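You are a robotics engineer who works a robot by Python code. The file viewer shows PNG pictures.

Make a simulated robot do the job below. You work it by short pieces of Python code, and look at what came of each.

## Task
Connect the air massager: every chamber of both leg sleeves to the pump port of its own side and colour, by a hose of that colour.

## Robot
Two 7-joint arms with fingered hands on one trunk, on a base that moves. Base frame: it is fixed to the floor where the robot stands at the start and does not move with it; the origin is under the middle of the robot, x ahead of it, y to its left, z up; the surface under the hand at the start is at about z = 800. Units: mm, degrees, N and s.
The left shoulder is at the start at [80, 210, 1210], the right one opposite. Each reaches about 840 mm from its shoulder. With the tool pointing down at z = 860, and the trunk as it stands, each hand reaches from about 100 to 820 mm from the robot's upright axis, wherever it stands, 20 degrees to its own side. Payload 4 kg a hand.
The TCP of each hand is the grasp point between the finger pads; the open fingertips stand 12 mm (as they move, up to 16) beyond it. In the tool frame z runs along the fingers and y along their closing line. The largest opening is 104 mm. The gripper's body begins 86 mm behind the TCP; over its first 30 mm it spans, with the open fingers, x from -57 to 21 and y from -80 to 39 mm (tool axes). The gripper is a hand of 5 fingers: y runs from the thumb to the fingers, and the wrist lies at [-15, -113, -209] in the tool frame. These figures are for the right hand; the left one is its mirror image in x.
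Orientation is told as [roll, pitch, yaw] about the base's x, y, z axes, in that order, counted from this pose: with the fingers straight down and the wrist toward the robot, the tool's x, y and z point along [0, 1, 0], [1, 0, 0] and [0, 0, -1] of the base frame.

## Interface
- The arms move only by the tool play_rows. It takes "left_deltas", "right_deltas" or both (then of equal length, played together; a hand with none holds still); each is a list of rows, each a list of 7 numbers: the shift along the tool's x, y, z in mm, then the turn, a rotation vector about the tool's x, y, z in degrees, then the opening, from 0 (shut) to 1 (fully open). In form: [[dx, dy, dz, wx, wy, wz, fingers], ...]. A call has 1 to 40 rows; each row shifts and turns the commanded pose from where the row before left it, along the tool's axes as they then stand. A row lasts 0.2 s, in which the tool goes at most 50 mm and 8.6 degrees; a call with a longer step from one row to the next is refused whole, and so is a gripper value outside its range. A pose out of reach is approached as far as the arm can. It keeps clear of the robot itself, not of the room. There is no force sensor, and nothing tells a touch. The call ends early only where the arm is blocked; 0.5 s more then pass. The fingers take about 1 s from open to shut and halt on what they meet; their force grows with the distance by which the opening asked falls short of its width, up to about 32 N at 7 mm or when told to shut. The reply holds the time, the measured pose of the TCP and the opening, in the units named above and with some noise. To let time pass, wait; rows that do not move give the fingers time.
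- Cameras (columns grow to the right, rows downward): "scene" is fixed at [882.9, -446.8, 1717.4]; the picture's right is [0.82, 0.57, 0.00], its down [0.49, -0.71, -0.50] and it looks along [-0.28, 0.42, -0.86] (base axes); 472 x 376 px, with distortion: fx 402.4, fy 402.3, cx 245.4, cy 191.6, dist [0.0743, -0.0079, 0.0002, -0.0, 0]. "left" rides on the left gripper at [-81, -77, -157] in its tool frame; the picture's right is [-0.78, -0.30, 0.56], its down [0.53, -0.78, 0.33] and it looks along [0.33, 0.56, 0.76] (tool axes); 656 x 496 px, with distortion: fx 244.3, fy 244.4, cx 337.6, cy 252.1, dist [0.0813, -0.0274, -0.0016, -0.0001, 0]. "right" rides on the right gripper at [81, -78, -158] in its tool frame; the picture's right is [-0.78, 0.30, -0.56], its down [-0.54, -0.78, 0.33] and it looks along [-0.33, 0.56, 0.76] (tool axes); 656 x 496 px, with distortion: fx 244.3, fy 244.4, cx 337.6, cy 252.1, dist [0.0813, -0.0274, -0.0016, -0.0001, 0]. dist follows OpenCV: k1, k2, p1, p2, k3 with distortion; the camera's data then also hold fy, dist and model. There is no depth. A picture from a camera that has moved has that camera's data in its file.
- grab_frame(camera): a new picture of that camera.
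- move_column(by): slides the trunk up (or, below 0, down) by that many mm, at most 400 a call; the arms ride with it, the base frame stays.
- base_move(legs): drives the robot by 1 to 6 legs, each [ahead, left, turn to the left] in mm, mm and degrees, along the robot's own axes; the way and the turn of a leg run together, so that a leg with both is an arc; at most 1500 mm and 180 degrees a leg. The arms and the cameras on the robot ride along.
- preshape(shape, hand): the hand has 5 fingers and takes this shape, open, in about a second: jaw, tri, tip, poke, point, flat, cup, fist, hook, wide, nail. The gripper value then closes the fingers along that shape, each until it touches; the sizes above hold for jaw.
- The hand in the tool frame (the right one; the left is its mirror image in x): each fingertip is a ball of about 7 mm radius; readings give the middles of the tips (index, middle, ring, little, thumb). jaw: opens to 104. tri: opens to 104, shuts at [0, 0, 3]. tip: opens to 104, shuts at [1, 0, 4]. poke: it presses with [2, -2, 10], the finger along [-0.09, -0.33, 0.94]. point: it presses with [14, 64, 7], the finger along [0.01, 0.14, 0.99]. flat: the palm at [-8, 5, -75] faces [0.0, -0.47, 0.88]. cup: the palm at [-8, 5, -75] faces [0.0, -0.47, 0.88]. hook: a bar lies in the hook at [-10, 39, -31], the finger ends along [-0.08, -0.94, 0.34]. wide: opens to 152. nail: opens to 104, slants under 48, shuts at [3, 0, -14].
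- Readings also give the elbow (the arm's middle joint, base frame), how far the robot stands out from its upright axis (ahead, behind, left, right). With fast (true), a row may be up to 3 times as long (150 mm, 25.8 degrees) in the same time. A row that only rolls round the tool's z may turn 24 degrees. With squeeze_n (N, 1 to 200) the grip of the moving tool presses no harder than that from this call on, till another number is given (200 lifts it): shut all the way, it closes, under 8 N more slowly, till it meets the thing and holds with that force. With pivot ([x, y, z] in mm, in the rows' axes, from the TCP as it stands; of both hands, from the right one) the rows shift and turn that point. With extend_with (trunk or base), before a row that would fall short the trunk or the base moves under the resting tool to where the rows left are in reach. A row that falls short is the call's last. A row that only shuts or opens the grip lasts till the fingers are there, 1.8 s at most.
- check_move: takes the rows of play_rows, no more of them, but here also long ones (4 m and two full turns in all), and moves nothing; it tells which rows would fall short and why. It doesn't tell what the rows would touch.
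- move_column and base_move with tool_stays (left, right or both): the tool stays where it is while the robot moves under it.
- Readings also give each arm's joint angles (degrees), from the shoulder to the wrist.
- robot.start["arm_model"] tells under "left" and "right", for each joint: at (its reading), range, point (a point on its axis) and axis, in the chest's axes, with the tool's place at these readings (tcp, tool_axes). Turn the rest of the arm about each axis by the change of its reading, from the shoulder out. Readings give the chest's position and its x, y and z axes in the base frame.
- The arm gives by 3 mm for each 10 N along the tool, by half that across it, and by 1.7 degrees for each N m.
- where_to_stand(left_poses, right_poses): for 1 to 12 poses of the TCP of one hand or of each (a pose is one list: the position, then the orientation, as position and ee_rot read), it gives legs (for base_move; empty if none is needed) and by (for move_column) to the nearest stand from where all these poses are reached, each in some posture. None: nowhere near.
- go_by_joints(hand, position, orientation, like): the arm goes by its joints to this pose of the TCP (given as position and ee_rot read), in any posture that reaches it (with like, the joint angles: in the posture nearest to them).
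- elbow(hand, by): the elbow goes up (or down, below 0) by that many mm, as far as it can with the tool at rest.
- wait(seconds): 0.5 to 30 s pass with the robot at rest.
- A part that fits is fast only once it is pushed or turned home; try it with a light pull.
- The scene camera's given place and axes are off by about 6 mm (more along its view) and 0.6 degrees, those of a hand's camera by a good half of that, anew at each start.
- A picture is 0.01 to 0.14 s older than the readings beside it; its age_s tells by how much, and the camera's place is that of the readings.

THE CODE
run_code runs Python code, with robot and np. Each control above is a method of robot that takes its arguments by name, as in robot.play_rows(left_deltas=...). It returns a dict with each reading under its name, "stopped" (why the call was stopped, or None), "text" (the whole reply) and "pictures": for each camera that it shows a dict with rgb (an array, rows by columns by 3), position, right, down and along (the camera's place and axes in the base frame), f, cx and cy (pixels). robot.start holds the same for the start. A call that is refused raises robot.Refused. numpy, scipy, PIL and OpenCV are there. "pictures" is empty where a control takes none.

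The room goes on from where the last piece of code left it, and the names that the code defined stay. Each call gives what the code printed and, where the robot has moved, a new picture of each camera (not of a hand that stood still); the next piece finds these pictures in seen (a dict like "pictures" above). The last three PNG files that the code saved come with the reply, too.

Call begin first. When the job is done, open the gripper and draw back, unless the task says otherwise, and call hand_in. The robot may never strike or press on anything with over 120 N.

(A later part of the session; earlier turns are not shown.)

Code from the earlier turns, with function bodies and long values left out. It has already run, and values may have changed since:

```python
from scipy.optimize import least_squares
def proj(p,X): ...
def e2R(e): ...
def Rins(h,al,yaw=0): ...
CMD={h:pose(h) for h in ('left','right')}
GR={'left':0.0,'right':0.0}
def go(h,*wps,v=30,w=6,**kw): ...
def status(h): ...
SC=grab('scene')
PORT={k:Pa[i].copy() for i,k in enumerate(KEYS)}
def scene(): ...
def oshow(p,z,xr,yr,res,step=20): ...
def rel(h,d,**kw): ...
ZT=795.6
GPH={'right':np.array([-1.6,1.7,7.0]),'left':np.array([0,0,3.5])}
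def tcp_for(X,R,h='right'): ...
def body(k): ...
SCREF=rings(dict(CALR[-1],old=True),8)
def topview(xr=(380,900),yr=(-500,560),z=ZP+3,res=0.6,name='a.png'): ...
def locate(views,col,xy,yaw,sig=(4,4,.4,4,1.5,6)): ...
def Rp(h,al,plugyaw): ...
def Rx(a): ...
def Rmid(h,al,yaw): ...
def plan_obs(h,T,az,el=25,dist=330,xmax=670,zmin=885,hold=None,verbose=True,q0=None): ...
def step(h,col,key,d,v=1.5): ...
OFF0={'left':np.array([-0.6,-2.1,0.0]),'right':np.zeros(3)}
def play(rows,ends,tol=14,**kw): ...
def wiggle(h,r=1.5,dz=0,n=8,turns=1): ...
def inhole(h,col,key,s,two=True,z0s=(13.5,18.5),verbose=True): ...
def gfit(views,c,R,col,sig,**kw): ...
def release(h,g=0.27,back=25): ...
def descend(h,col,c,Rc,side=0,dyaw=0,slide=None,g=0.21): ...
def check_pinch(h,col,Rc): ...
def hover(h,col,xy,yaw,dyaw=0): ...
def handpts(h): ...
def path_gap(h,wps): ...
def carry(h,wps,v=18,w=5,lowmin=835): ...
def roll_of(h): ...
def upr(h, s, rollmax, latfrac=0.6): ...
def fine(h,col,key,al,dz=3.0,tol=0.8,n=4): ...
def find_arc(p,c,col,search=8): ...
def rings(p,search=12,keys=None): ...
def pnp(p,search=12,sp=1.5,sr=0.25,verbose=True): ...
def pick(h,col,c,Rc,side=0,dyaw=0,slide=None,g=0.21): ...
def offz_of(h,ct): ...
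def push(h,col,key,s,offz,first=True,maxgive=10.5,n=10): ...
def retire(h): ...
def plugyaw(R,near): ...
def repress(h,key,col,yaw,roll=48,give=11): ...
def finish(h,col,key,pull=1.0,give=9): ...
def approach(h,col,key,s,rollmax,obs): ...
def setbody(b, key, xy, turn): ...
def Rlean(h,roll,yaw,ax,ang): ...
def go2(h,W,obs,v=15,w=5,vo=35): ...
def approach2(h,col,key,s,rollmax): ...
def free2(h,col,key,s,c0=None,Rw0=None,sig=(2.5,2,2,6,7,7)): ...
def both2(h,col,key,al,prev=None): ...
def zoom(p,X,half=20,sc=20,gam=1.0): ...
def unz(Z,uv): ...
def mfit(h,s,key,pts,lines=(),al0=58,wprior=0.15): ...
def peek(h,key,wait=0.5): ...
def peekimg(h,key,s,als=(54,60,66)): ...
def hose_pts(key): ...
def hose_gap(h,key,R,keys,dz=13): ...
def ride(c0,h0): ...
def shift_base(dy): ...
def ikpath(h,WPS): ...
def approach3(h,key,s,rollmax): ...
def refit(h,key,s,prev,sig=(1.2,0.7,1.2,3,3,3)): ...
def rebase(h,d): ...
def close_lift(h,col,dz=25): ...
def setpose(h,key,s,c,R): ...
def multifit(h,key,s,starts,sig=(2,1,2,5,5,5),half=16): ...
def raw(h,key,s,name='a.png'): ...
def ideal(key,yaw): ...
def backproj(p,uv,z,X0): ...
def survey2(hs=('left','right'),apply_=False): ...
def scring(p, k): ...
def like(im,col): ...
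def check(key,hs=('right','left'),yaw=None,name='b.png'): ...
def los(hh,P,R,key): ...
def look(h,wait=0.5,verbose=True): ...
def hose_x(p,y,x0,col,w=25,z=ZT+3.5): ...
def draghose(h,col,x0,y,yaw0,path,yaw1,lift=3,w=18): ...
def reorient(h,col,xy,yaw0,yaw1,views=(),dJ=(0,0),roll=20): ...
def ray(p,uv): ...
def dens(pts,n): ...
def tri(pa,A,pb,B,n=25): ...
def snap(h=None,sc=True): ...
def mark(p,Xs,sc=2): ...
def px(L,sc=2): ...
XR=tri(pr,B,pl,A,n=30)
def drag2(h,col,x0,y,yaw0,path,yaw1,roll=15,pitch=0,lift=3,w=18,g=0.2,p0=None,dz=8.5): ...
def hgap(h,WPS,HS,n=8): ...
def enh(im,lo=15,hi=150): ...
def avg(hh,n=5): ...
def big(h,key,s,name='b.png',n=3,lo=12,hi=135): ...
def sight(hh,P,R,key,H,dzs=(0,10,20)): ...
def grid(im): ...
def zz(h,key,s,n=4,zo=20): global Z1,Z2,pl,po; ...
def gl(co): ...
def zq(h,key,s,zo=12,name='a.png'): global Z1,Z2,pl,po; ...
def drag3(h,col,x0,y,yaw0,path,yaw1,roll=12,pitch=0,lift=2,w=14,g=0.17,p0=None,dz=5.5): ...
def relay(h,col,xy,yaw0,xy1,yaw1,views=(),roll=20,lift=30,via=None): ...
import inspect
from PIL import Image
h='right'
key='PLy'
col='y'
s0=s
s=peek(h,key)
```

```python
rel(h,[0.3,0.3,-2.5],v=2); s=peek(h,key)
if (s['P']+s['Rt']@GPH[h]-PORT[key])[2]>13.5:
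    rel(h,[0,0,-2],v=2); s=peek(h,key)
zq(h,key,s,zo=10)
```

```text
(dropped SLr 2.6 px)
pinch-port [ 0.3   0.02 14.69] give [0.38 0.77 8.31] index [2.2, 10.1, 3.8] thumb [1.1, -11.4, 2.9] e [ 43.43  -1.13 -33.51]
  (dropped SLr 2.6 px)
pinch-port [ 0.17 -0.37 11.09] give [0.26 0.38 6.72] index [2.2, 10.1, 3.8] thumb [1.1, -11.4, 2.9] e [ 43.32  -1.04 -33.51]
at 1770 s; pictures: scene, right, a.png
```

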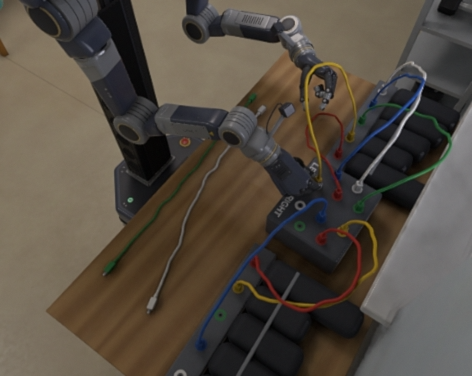

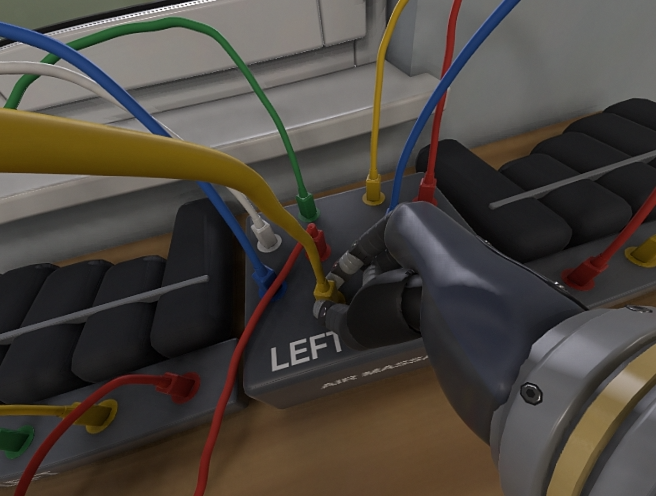

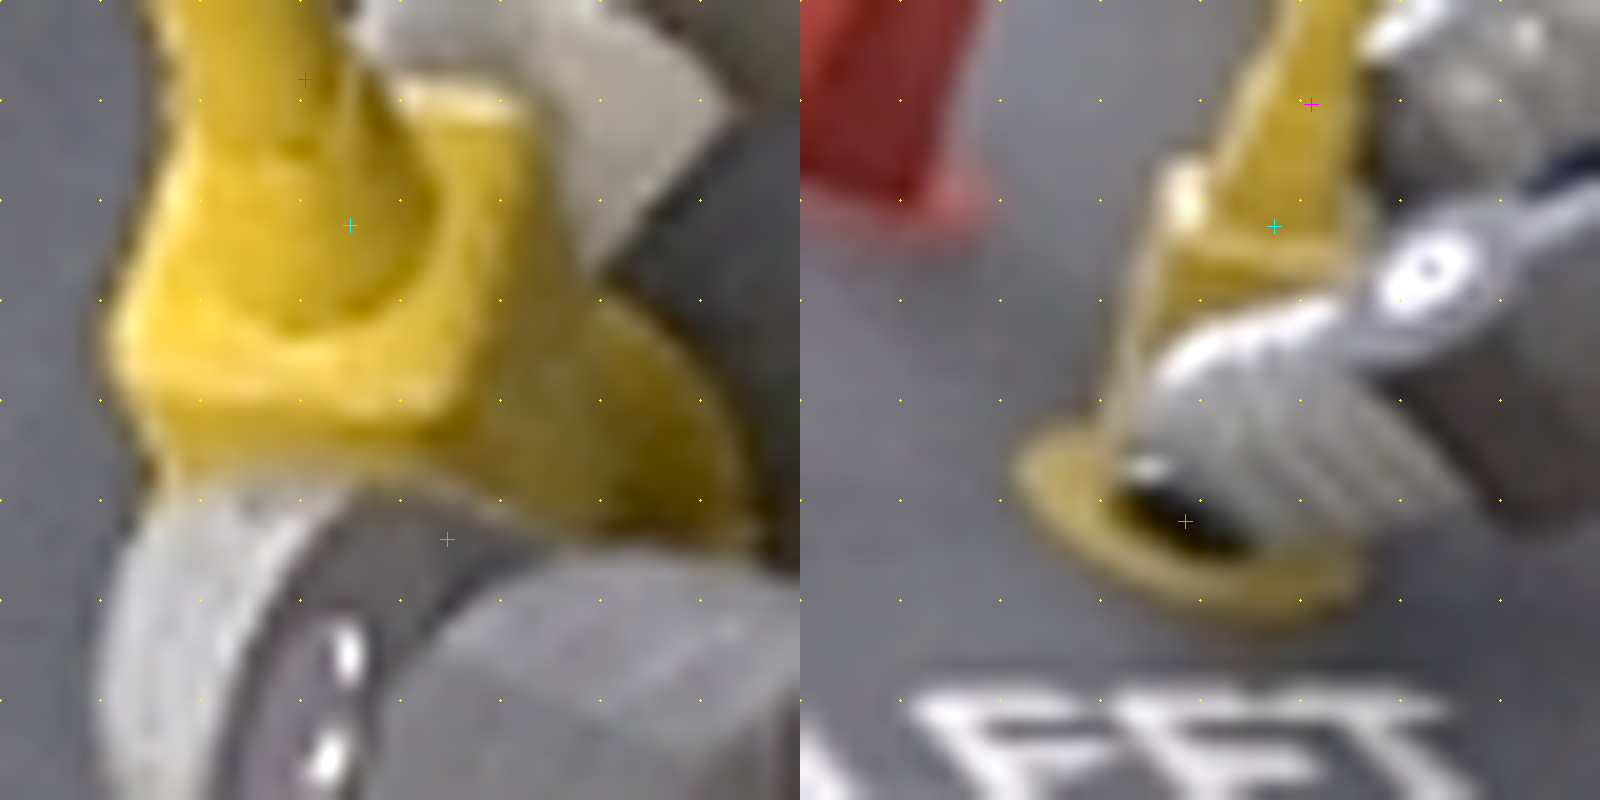

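```python
rel(h,[0,0,-2],v=2); s=peek(h,key)
finish(h,col,key); status(h)
```

```text
(dropped SLr 2.7 px)
pinch-port [ 0.1  -0.86 10.57] give [ 0.16 -0.13  8.18] index [2.2, 10.1, 3.8] thumb [1.1, -11.4, 2.9] e [ 43.57  -1.19 -33.51]
  (dropped SLr 2.7 px)
  (dropped SLr 2.7 px)
  (dropped SLr 2.6 px)
press 10.5/8.2  pull 12.4/-0.1  press 10.1/8.5 (pinch height/give)
  (dropped SLr 2.0 px)
pnp right PRw SRg PLw~ PLg~ PLr~ PLb~ PLy~ PRb~ SLy~ SLg~ SRb~ shift [-0.33  0.9  -2.29] rot [ 0.4   0.09 -0.08] rms 0.31
right true tcp [697.27  22.44 956.07] [ 42.99  -0.79 -33.52] off [0.74 0.18 0.7 ]
pnp left PRw PLw~ PLr~ PLy~ PRb~ PRg~ shift [-0.51  1.86 -0.52] rot [-0.03 -0.11  0.  ] rms 0.23
left true tcp [632.1  237.66 951.63] [-57.75 -28.52   7.86] off [ 0.47 -0.58 -3.34]
PLy gap -0.2 centre [ 0.21 -0.29] axis [-0.02  0.01 -1.  ] score 0.59
right [696.2  22.4 957.5] [ 43.   -0.4 -33.4] w 25.7 q [ -3.2  20.5   2.9 102.2   6.3 -68.5  49.1] el [271.2 -43.3 922.6] err [-0.32  0.14  2.13] [-0.22 -0.33  0.6 ]
at 1781 s; pictures: scene, right, b.png
```

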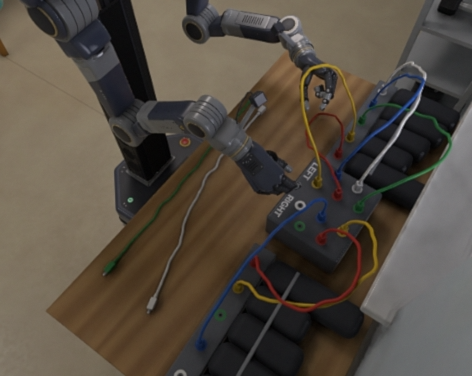

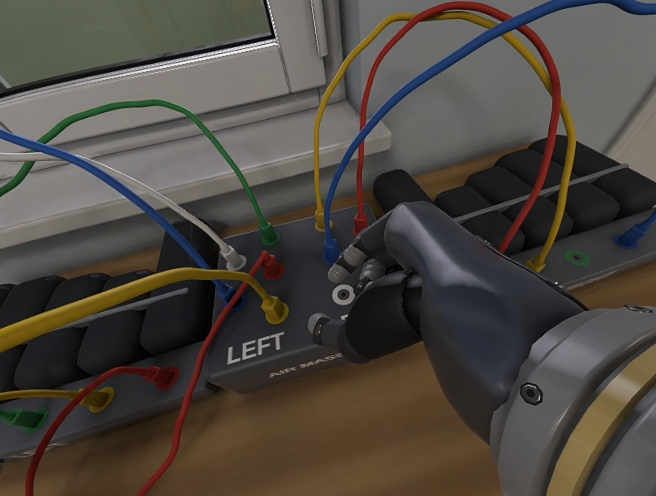

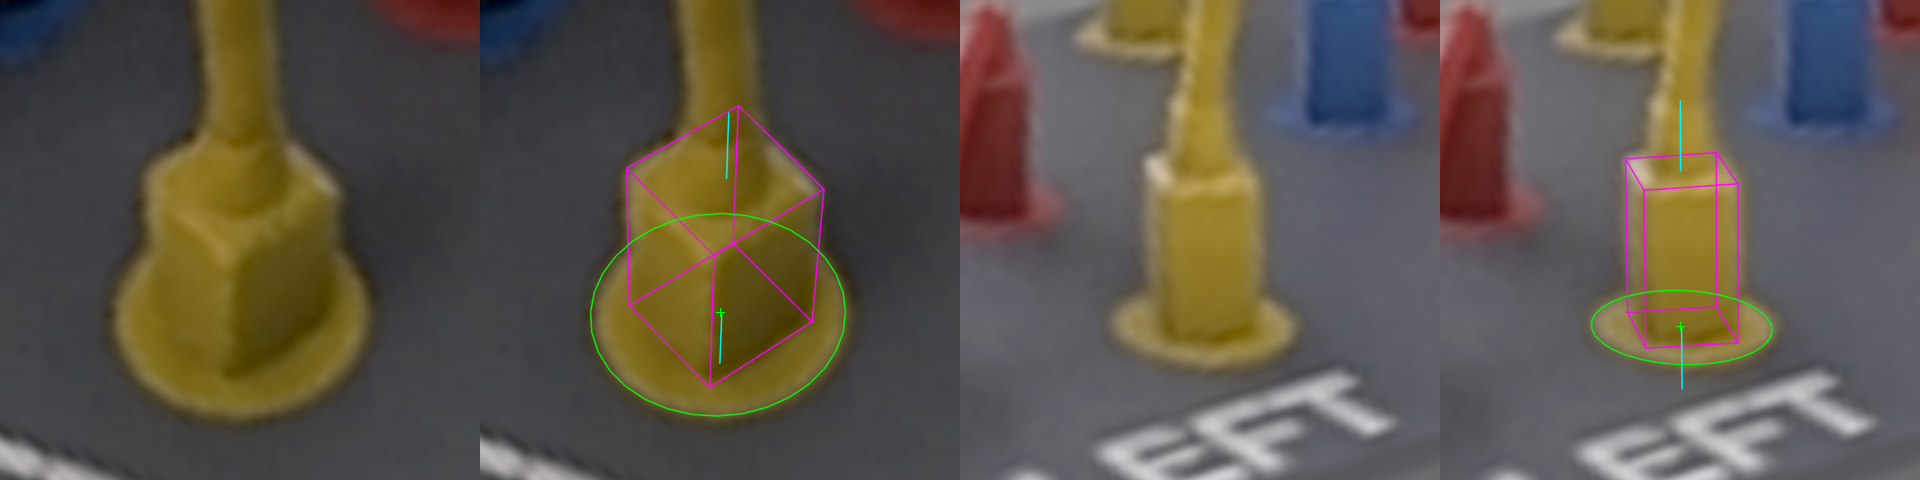

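```python
Rr=Rins('right',35,-15)
WR=[(CMD['right'][0]+[-70,-70,20],CMD['right'][1]),(np.array([560,-150,1020.]),Rr)]
WL=[(CMD['left'][0]+[-80,50,10],CMD['left'][1]),(np.array([520,400,1000.]),e2R([-45,-10,10]))]
print(path_gap('right',WR),path_gap('left',WL))
ok=go2('right',WR,WL,v=20,w=5,vo=20); print(ok); status('left'); status('right'); snap()
```

```text
(189, 985) (189, 937)
True
left [ 521.7  400.7 1001.5] [-44.7 -10.1   9.9] w 29.9 q [ 43.3   7.6  -0.7 122.7  58.4 -94.6   4.3] el [199.5 386.  909.3] err [1.7 0.7 1.5] [ 0.31 -0.05 -0.05]
right [ 560.  -151.3 1021.5] [ 34.9  -0.3 -14.9] w 25.7 q [  27.7   30.6   17.2  111.3   38.8 -111.8    7. ] el [ 311.9 -107.8  941.8] err [ 0.  -1.3  1.5] [-0.17 -0.26  0.1 ]
at 1784 s; pictures: scene, right, left, a.png, b.png, c.png
```

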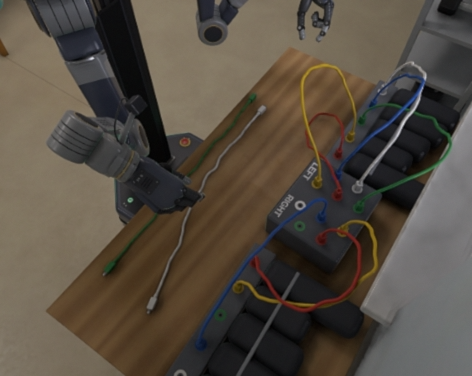

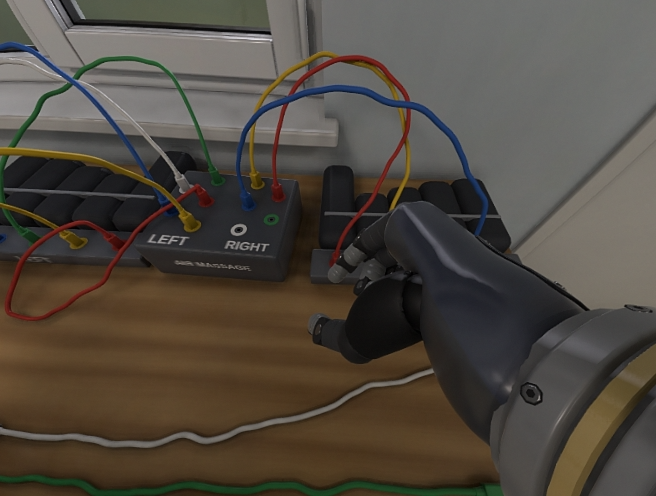

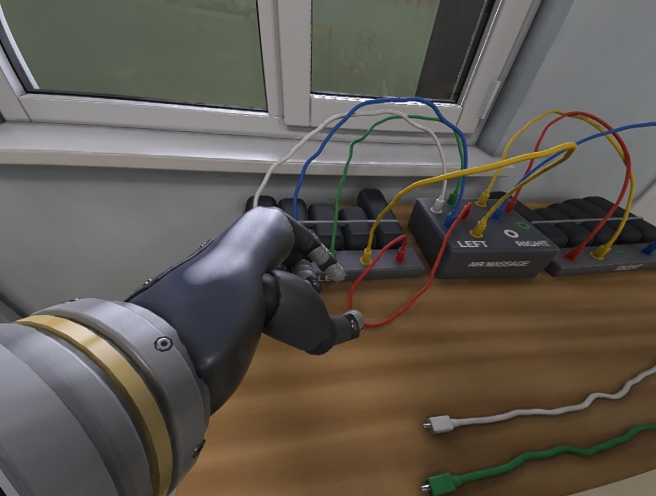

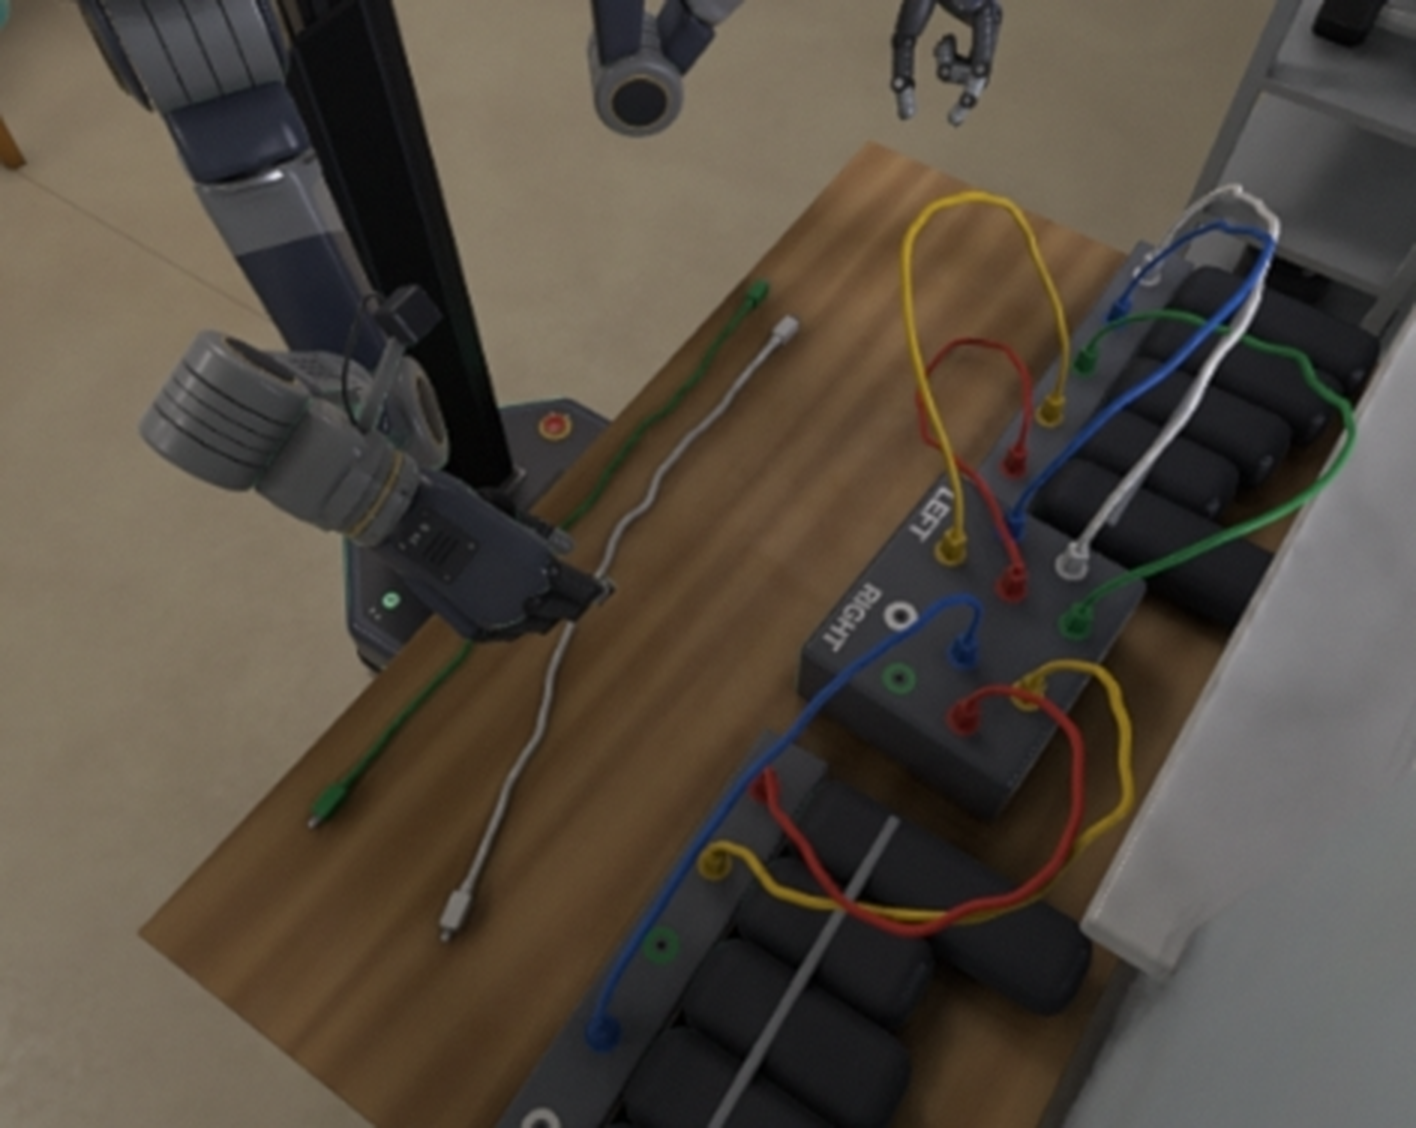

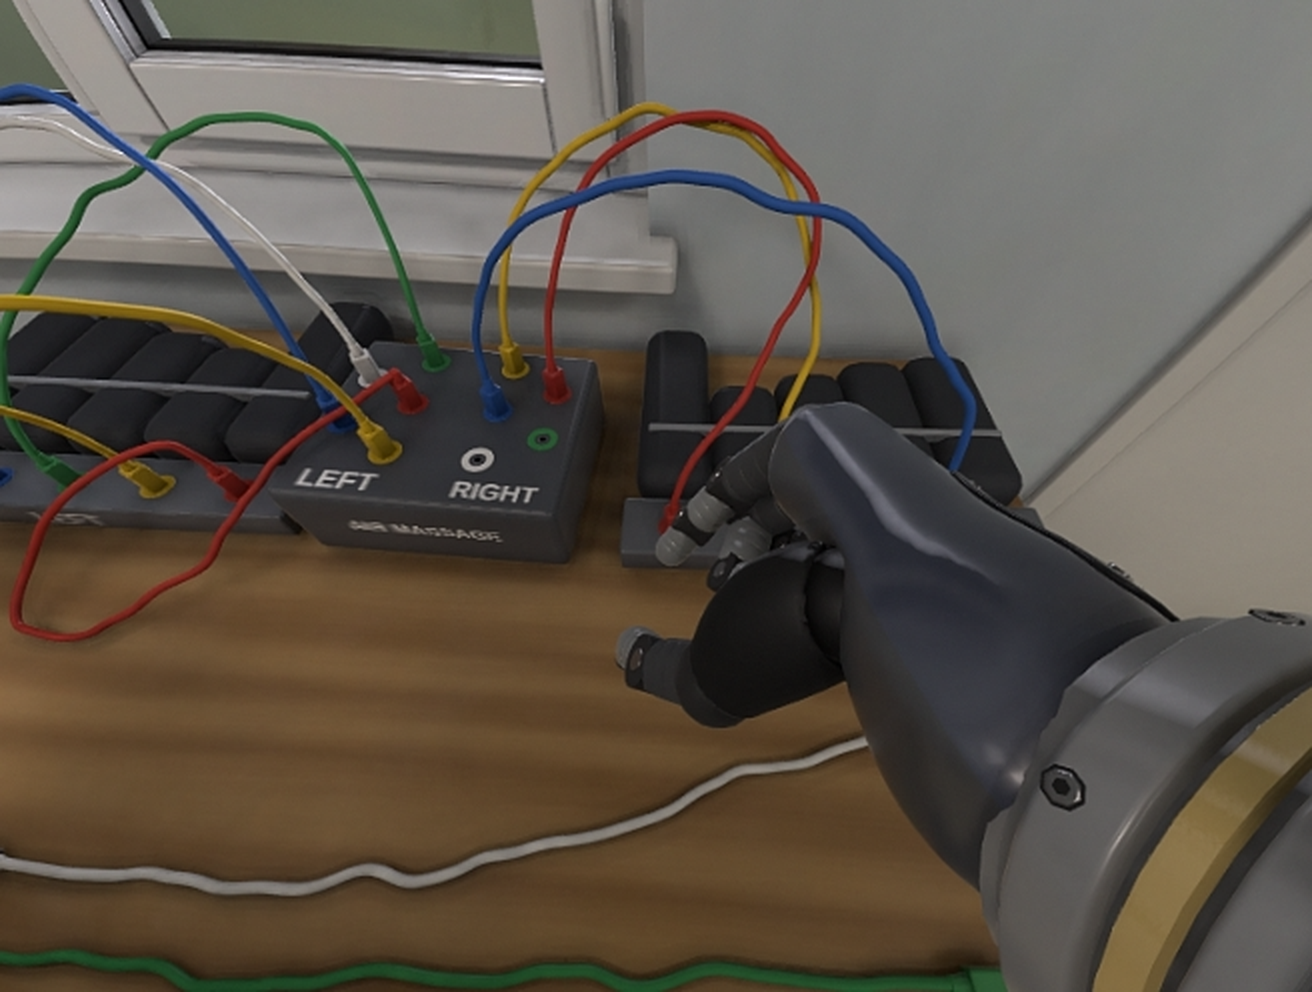

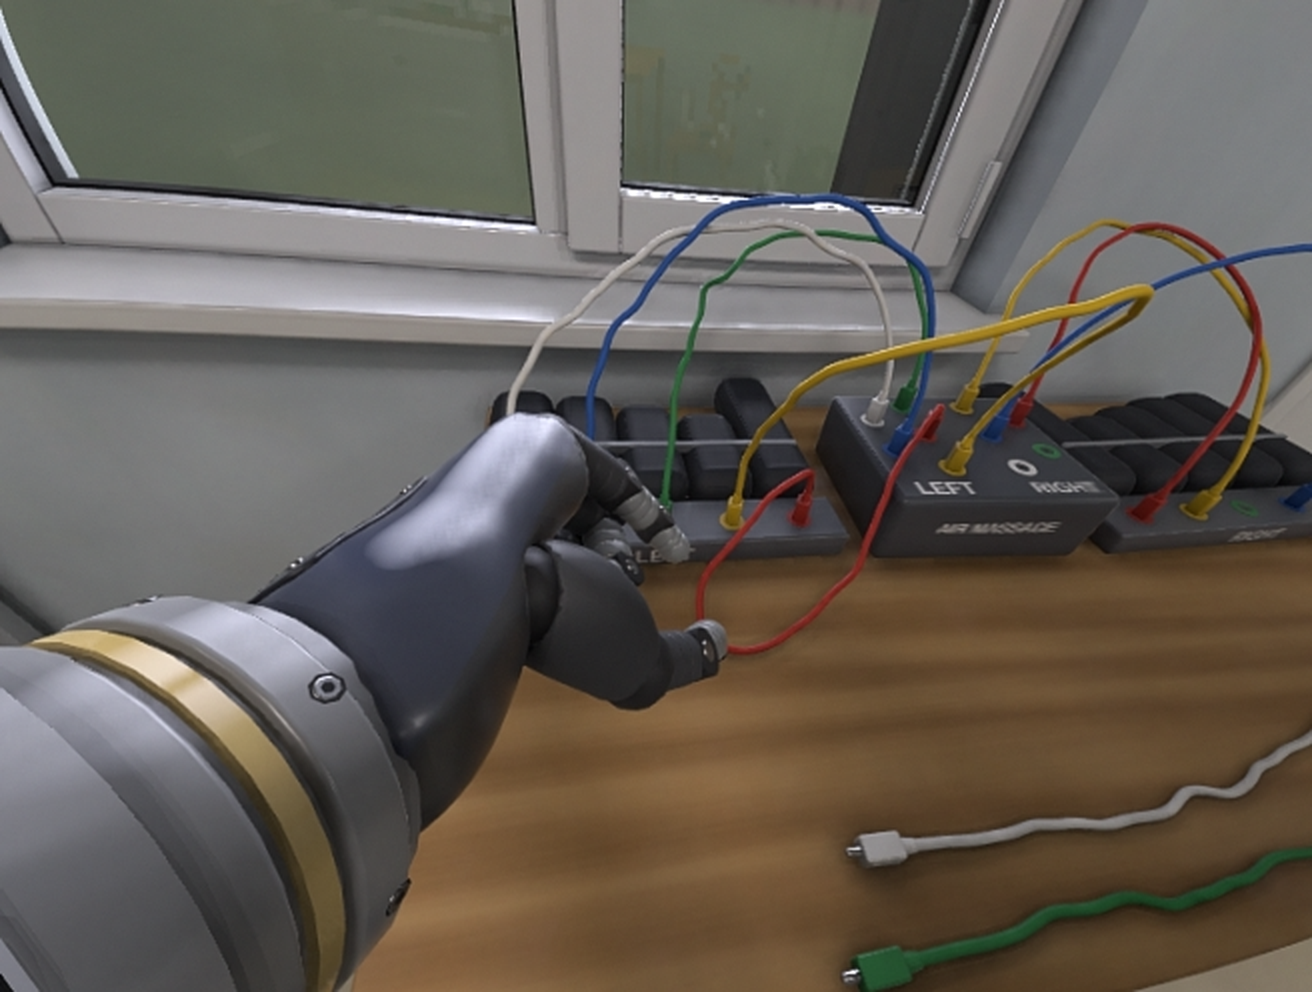

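```python
pL=look('left',wait=0); pR=look('right',wait=0); psc=robot.grab_frame(camera='scene')['pictures']['scene']
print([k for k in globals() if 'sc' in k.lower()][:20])
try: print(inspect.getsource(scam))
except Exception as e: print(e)
print(SC, type(SCREF), list(SCREF.keys()) if isinstance(SCREF,dict) else '')
for k in ('PLy','SRg','PRw','SLy'): print(k,(proj(psc,PORT[k])+0.5)*3-0.5)
```

```text
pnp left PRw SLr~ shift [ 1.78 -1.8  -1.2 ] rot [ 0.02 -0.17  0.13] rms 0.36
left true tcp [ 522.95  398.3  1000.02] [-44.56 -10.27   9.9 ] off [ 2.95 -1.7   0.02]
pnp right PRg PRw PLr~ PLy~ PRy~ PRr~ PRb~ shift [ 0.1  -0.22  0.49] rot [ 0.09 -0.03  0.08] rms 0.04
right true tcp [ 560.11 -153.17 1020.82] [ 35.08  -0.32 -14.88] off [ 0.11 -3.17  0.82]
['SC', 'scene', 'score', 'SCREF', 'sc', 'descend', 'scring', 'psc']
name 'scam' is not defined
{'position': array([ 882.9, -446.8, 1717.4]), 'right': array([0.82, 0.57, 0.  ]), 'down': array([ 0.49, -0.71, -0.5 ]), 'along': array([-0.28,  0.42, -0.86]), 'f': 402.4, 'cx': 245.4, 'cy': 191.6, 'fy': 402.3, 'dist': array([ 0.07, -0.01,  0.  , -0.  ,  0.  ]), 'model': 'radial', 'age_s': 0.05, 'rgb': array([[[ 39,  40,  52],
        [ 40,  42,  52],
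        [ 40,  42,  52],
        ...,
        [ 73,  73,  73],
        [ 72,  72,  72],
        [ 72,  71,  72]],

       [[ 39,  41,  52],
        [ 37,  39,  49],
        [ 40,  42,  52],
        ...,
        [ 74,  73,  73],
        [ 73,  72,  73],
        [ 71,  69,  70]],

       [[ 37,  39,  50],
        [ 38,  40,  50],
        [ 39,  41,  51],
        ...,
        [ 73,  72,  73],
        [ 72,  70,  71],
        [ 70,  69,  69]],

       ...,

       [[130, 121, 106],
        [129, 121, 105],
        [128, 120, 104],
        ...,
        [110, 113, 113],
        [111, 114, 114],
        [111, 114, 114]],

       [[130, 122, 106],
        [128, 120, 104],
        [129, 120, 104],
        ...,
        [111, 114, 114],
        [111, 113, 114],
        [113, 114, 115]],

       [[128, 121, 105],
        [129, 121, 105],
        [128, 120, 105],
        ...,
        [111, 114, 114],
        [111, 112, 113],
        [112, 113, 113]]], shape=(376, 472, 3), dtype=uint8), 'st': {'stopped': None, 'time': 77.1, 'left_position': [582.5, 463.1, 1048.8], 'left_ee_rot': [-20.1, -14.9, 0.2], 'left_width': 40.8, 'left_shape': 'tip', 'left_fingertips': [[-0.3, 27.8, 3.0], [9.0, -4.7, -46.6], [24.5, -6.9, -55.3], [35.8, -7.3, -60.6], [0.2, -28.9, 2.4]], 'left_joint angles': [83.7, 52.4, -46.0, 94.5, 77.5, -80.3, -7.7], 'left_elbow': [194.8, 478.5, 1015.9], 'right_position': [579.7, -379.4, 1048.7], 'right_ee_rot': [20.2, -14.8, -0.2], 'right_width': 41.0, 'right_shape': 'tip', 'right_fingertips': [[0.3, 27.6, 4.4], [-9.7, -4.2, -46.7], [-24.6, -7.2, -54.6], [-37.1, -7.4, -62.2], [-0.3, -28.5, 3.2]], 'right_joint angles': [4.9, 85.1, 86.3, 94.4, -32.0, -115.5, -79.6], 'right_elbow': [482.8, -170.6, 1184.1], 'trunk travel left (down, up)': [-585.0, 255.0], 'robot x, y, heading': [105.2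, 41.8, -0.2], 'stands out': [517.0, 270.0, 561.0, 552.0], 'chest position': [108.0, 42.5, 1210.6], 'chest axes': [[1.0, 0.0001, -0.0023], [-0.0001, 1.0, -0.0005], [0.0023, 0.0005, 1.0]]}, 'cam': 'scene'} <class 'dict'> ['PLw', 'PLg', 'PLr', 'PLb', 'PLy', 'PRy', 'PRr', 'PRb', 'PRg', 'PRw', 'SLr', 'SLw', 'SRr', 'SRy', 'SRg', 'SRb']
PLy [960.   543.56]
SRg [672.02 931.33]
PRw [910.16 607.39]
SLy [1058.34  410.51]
at 1784 s; pictures: none, as the robot has not moved
```

```python
psc=scene()
for k in ('PLy','SRg','PRw','SLy'): print(k,(proj(psc,PORT[k])+0.5)*3-0.5)
A_=np.array([(738,500),(742,455),(765,420),(800,385),(840,365),(900,350),(980,333),(1050,312),(1110,300),(1143,290),(1148,298),(1130,315),(1090,338),(1040,368),(1000,400),(965,445)])/2-0.25
B_=np.array([(1057,398),(1065,360),(1062,320),(1045,275),(1022,222),(1000,203),(975,197),(935,206),(910,240),(906,280),(912,345),(928,410),(950,455),(960,505),(955,535)])/3-0.33
XY=tri(psc,B_,pL,A_,n=24); print(XY.round(), np.linalg.norm(np.diff(XY,axis=0),axis=1).sum())
# right blue
A2=np.array([(490,385),(480,320),(487,265),(520,222),(570,200),(630,180),(700,176),(770,200),(835,212),(900,265),(935,345),(970,415),(958,465)])/2-0.25
B2=np.array([(968,640),(977,605),(955,600),(900,632),(830,690),(770,765),(715,840),(660,910),(620,970),(603,1015)])/3-0.33
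XB=tri(pR,A2,psc,B2,n=24); print(XB.round(), np.linalg.norm(np.diff(XB,axis=0),axis=1).sum())
```

```text
PLy [949.9  551.65]
SRg [661.63 944.82]
PRw [900.21 616.09]
SLy [1047.58  417.78]
[[ 759.  178.  991.]
 [ 751.  206.  989.]
 [ 740.  232.  988.]
 [ 725.  253.  991.]
 [ 708.  267.  997.]
 [ 691.  280. 1004.]
 [ 673.  295. 1010.]
 [ 656.  299. 1022.]
 [ 640.  285. 1040.]
 [ 625.  263. 1054.]
 [ 617.  231. 1069.]
 [ 615.  199. 1076.]
 [ 624.  166. 1084.]
 [ 634.  145. 1080.]
 [ 646.  127. 1076.]
 [ 658.  110. 1071.]
 [ 671.   94. 1066.]
 [ 685.   78. 1062.]
 [ 700.   64. 1059.]
 [ 716.   53. 1055.]
 [ 729.   50. 1041.]
 [ 743.   39. 1033.]
 [ 754.   22. 1031.]
 [ 763.   -3. 1037.]] 572.3186400789378
[[ 758.  -14.  941.]
 [ 767.  -14.  963.]
 [ 779.  -15.  982.]
 [ 789.  -20. 1002.]
 [ 791.  -35. 1023.]
 [ 781.  -57. 1044.]
 [ 777.  -78. 1055.]
 [ 774.  -99. 1063.]
 [ 771. -117. 1070.]
 [ 767. -136. 1076.]
 [ 763. -154. 1079.]
 [ 760. -172. 1077.]
 [ 757. -188. 1073.]
 [ 757. -206. 1069.]
 [ 755. -224. 1068.]
 [ 755. -242. 1063.]
 [ 752. -259. 1054.]
 [ 748. -275. 1041.]
 [ 745. -288. 1025.]
 [ 740. -302. 1007.]
 [ 737. -320.  988.]
 [ 733. -339.  967.]
 [ 731. -357.  939.]
 [ 727. -362.  908.]] 527.9447080642867
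at 1784 s; pictures: none, as the robot has not moved
```

```python
def curvefit(views,X0,n=22,wsm=0.25):
    # views: list of (p, polyline px); ends fixed
    X0=dens(np.array(X0,float),n); D=[(p,dens(A,500)) for p,A in views]
    def f(x):
        X=np.vstack([X0[0],x.reshape(-1,3),X0[-1]]); r=[]
        for p,A in D:
            u=proj(p,X[1:-1]); d=np.linalg.norm(u[:,None]-A[None],axis=2); j=d.argmin(1); ok=(j>0)&(j<len(A)-1); r.append(d.min(1)*ok)
        r.append(wsm*np.diff(X,2,axis=0).ravel()); r.append(0.02*(X-X0).ravel()); return np.concatenate(r)
    o=least_squares(f,X0[1:-1].ravel(),loss='soft_l1',max_nfev=40); return np.vstack([X0[0],o.x.reshape(-1,3),X0[-1]])
X0=[(734,294,852),(730,296,900),(715,298,945),(690,298,985),(656,299,1022),(640,285,1040),(625,263,1054),(617,231,1069),(615,199,1076),(624,166,1084),(634,145,1080),(660,118,1050),(690,100,1010),(720,88,965),(740,83,907)]
XY=curvefit([(psc,B_),(pL,A_)],X0); print(XY.round(),np.linalg.norm(np.diff(XY,axis=0),axis=1).sum())
X0=np.vstack([[792,6,907],[792,2,960],XB[4:],[721,-361,852]]); XB=curvefit([(psc,B2),(pR,A2)],X0); print(XB.round(),np.linalg.norm(np.diff(XB,axis=0),axis=1).sum())
Image.fromarray(np.hstack([mark(pR,np.vstack([XY,XB]),1),mark(pL,np.vstack([XY,XB]),1)])).save('a.png')
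```

```text
[[ 734.  294.  852.]
 [ 732.  301.  881.]
 [ 726.  303.  910.]
 [ 717.  302.  937.]
 [ 703.  300.  963.]
 [ 687.  300.  986.]
 [ 671.  300. 1007.]
 [ 653.  297. 1026.]
 [ 637.  281. 1043.]
 [ 624.  259. 1056.]
 [ 617.  233. 1068.]
 [ 616.  205. 1076.]
 [ 619.  178. 1081.]
 [ 628.  153. 1082.]
 [ 642.  133. 1065.]
 [ 661.  118. 1048.]
 [ 680.  106. 1030.]
 [ 698.   98. 1009.]
 [ 714.   93.  986.]
 [ 727.   90.  960.]
 [ 735.   87.  934.]
 [ 740.   83.  907.]] 597.628819449303
[[ 792.    6.  907.]
 [ 797.    2.  935.]
 [ 799.   -4.  963.]
 [ 796.  -14.  990.]
 [ 791.  -29. 1016.]
 [ 785.  -49. 1037.]
 [ 778.  -73. 1052.]
 [ 774. -100. 1063.]
 [ 769. -127. 1073.]
 [ 764. -154. 1078.]
 [ 759. -183. 1074.]
 [ 757. -211. 1069.]
 [ 755. -239. 1064.]
 [ 751. -265. 1050.]
 [ 746. -285. 1028.]
 [ 740. -304. 1006.]
 [ 735. -324.  984.]
 [ 732. -343.  961.]
 [ 731. -358.  937.]
 [ 728. -363.  910.]
 [ 725. -363.  882.]
 [ 721. -361.  852.]] 613.135650029327
at 1784 s; pictures: a.png
```

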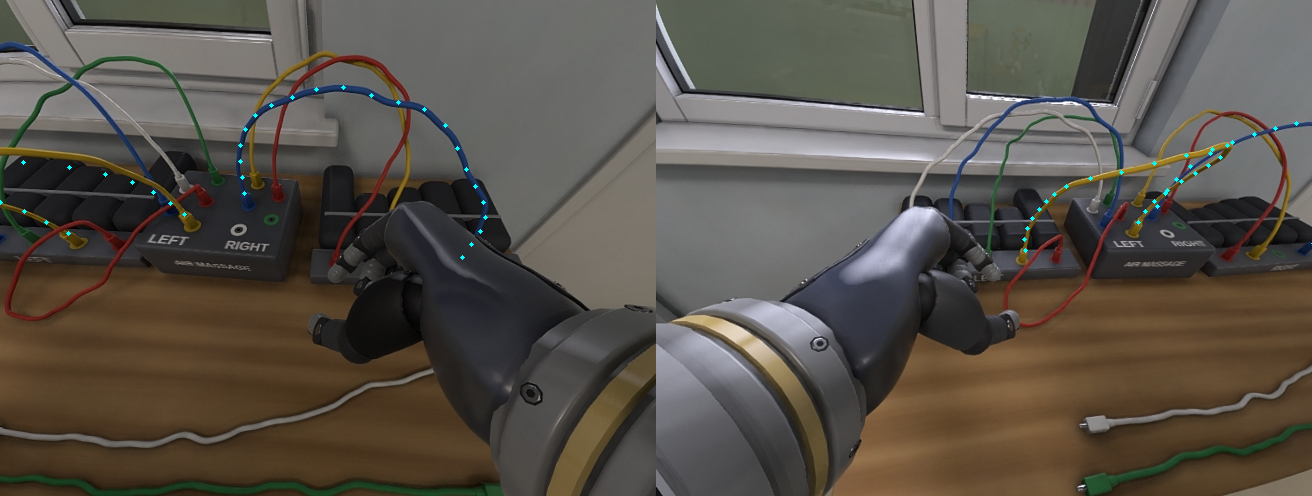

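```python
A3=np.array([(375,435),(350,400),(310,372),(260,350),(200,322),(130,308),(60,302),(0,300)])/2-0.25
Xp=curvefit([(psc,B_[5:]),(pL,A_[8:]),(pR,A3)],XY[12:],n=10); XY=np.vstack([XY[:12],Xp]); print(Xp.round())
R_=e2R([-15,0,0]); WPS=[([490,140,930],R_)]
print(ikpath('left',WPS),hgap('left',WPS,[XY,XR]),path_gap('left',[(tcp_for(X,R,'left'),R) for X,R in WPS]))
GR['left']=0.17
ok=go('left',(tcp_for(WPS[0][0],R_,'left'),R_),v=30); print(ok); status('left')
p0=look('left')
Image.fromarray(oshow(p0,ZT+3,(380,700),(-200,400),0.35)).save('a.png')
```

```text
[[ 619.  178. 1081.]
 [ 632.  150. 1082.]
 [ 647.  125. 1074.]
 [ 664.  104. 1057.]
 [ 684.   90. 1039.]
 [ 703.   87. 1014.]
 [ 719.   86.  988.]
 [ 732.   83.  961.]
 [ 739.   81.  935.]
 [ 740.   83.  907.]]
[490, 140, 930] [-17.  14. -25. 121. -10. -97.  45.] 0.0 18.2
True [[ 83. 103.]] (171, 993)
True
left [491.  139.9 932.8] [-14.4  -0.3  -0.1] w 16.8 q [ -4.7  15.8 -40.9 120.8  -8.  -97.4  48.7] el [252.7 379.4 916.1] err [ 1.6  -0.74 -1.9 ] [ 0.6 -0.3 -0.1]
pnp left PRg PRw SRg PLy~ PRr~ PRb~ SRr~ shift [-0.64 -1.94 -0.92] rot [-0.    0.05 -0.07] rms 0.11
left true tcp [489.9  139.64 932.75] [-14.39  -0.28  -0.14] off [ 0.5  -0.99 -1.95]
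at 1788 s; pictures: scene, left, a.png
```

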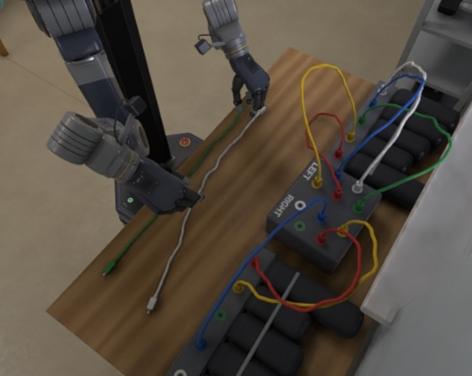

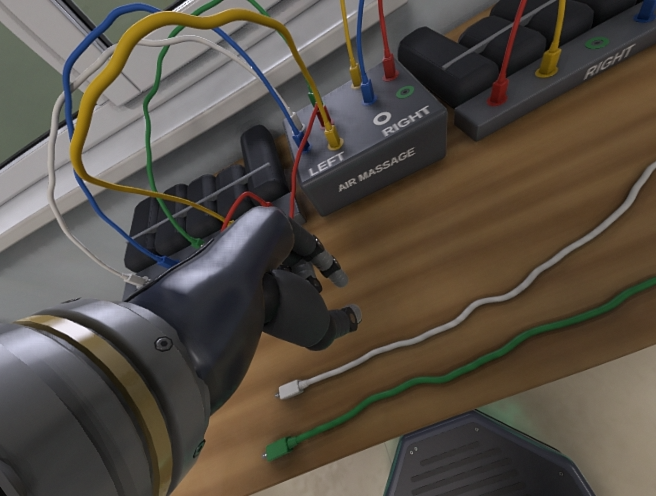

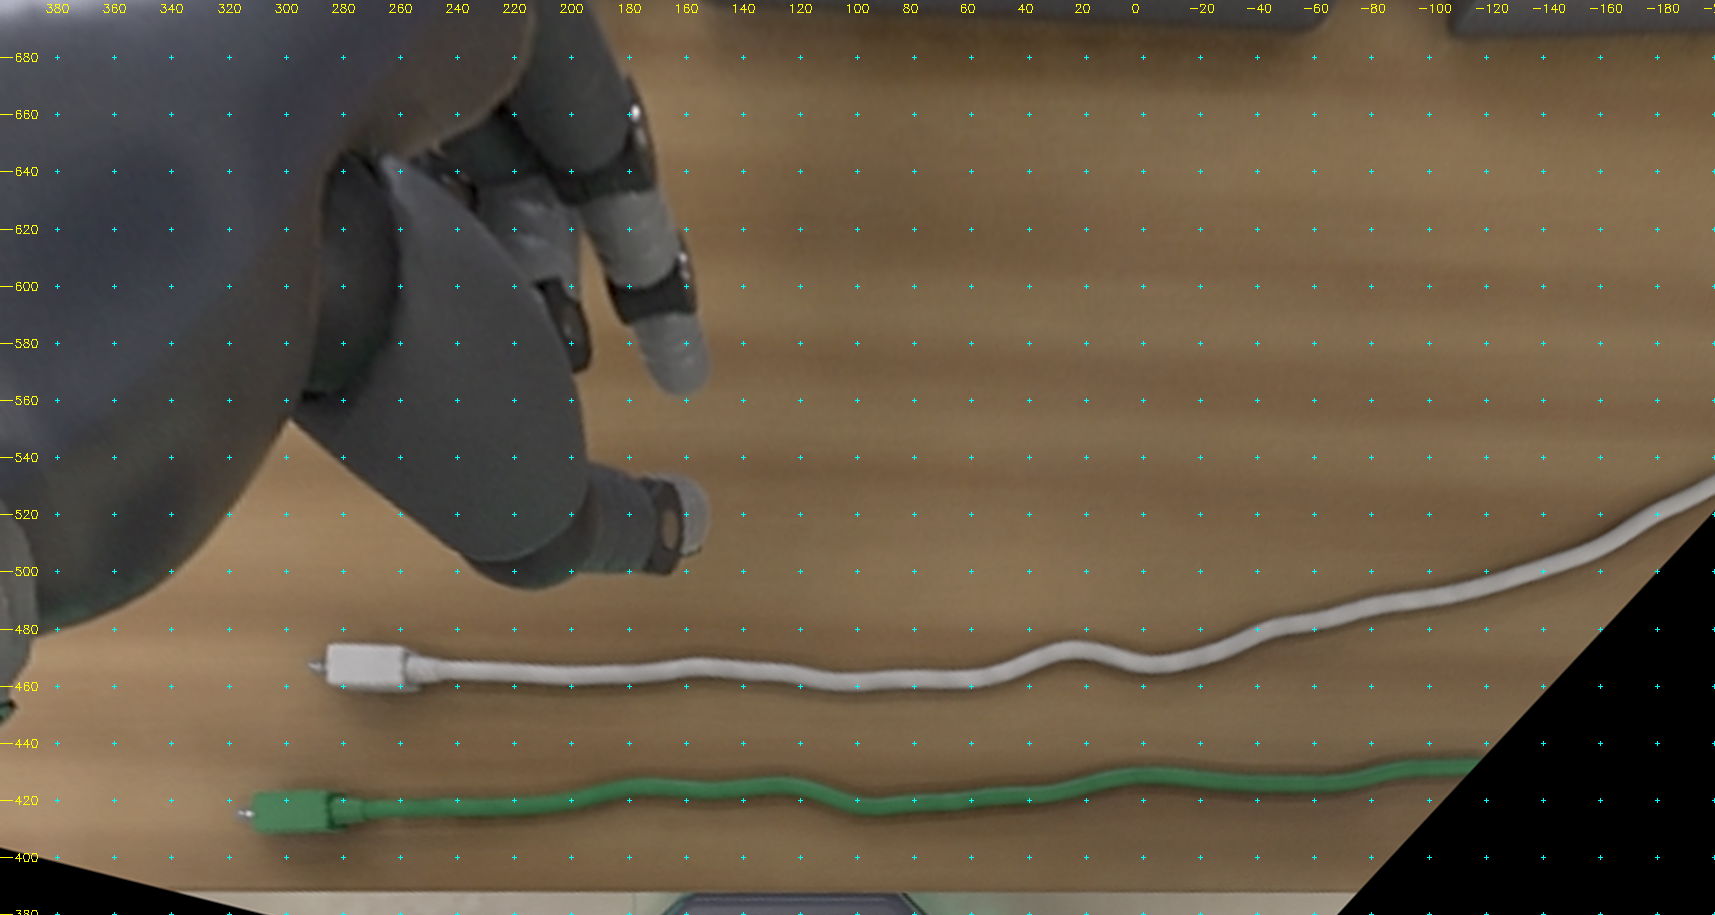

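```python
print(ikpath('left',[([466,140,ZT+65],e2R([-12,0,0])),([466,140,ZT+6],e2R([-12,0,0])),([540,140,ZT+8],e2R([-12,0,0]))]),hgap('left',[([466,140,ZT+6],e2R([-12,0,0])),([540,140,ZT+8],e2R([-12,0,0])),([540,140,ZT+88],e2R([-12,0,0]))],[XR,XY]))
drag3('left','w',466,140,0,[(35,0),(72,0)],0,p0=p0)
p0=look('left')
Image.fromarray(oshow(p0,ZT+3,(380,700),(-200,400),0.35)).save('a.png')
```

```text
[466, 140, 860.6] [-26.   1. -20. 117. -18. -84.  46.] 0.0 29.9
[466, 140, 801.6] [  1.  -7. -43. 110. -21. -69.  46.] 0.0 37.4
[540, 140, 803.6] [-19.   7. -18.  99. -12. -70.  42.] 0.0 45.2
True [[126. 119.]
 [ 64. 147.]
 [ 68. 108.]]
hose at 465.4163940242844 140
left [534.5 141.5 890.8] [-11.8  -0.1  -0.2] w 25.4 q [ -0.9  16.7 -41.5 109.7  -6.7 -87.7  46.3] el [257.7 386.1 918.1] err [-0.58 -0.85 -0.97] [ 0.2 -0.1 -0.2]
pnp left PRg PRw PLy~ PRr~ PRb~ SRr~ SRy~ shift [-1.14 -0.94 -0.92] rot [ 0.02  0.03 -0.03] rms 0.11
left true tcp [534.47 140.44 889.67] [-11.83  -0.13  -0.25] off [-0.61 -1.91 -2.1 ]
at 1801 s; pictures: scene, left, b.png, a.png
```

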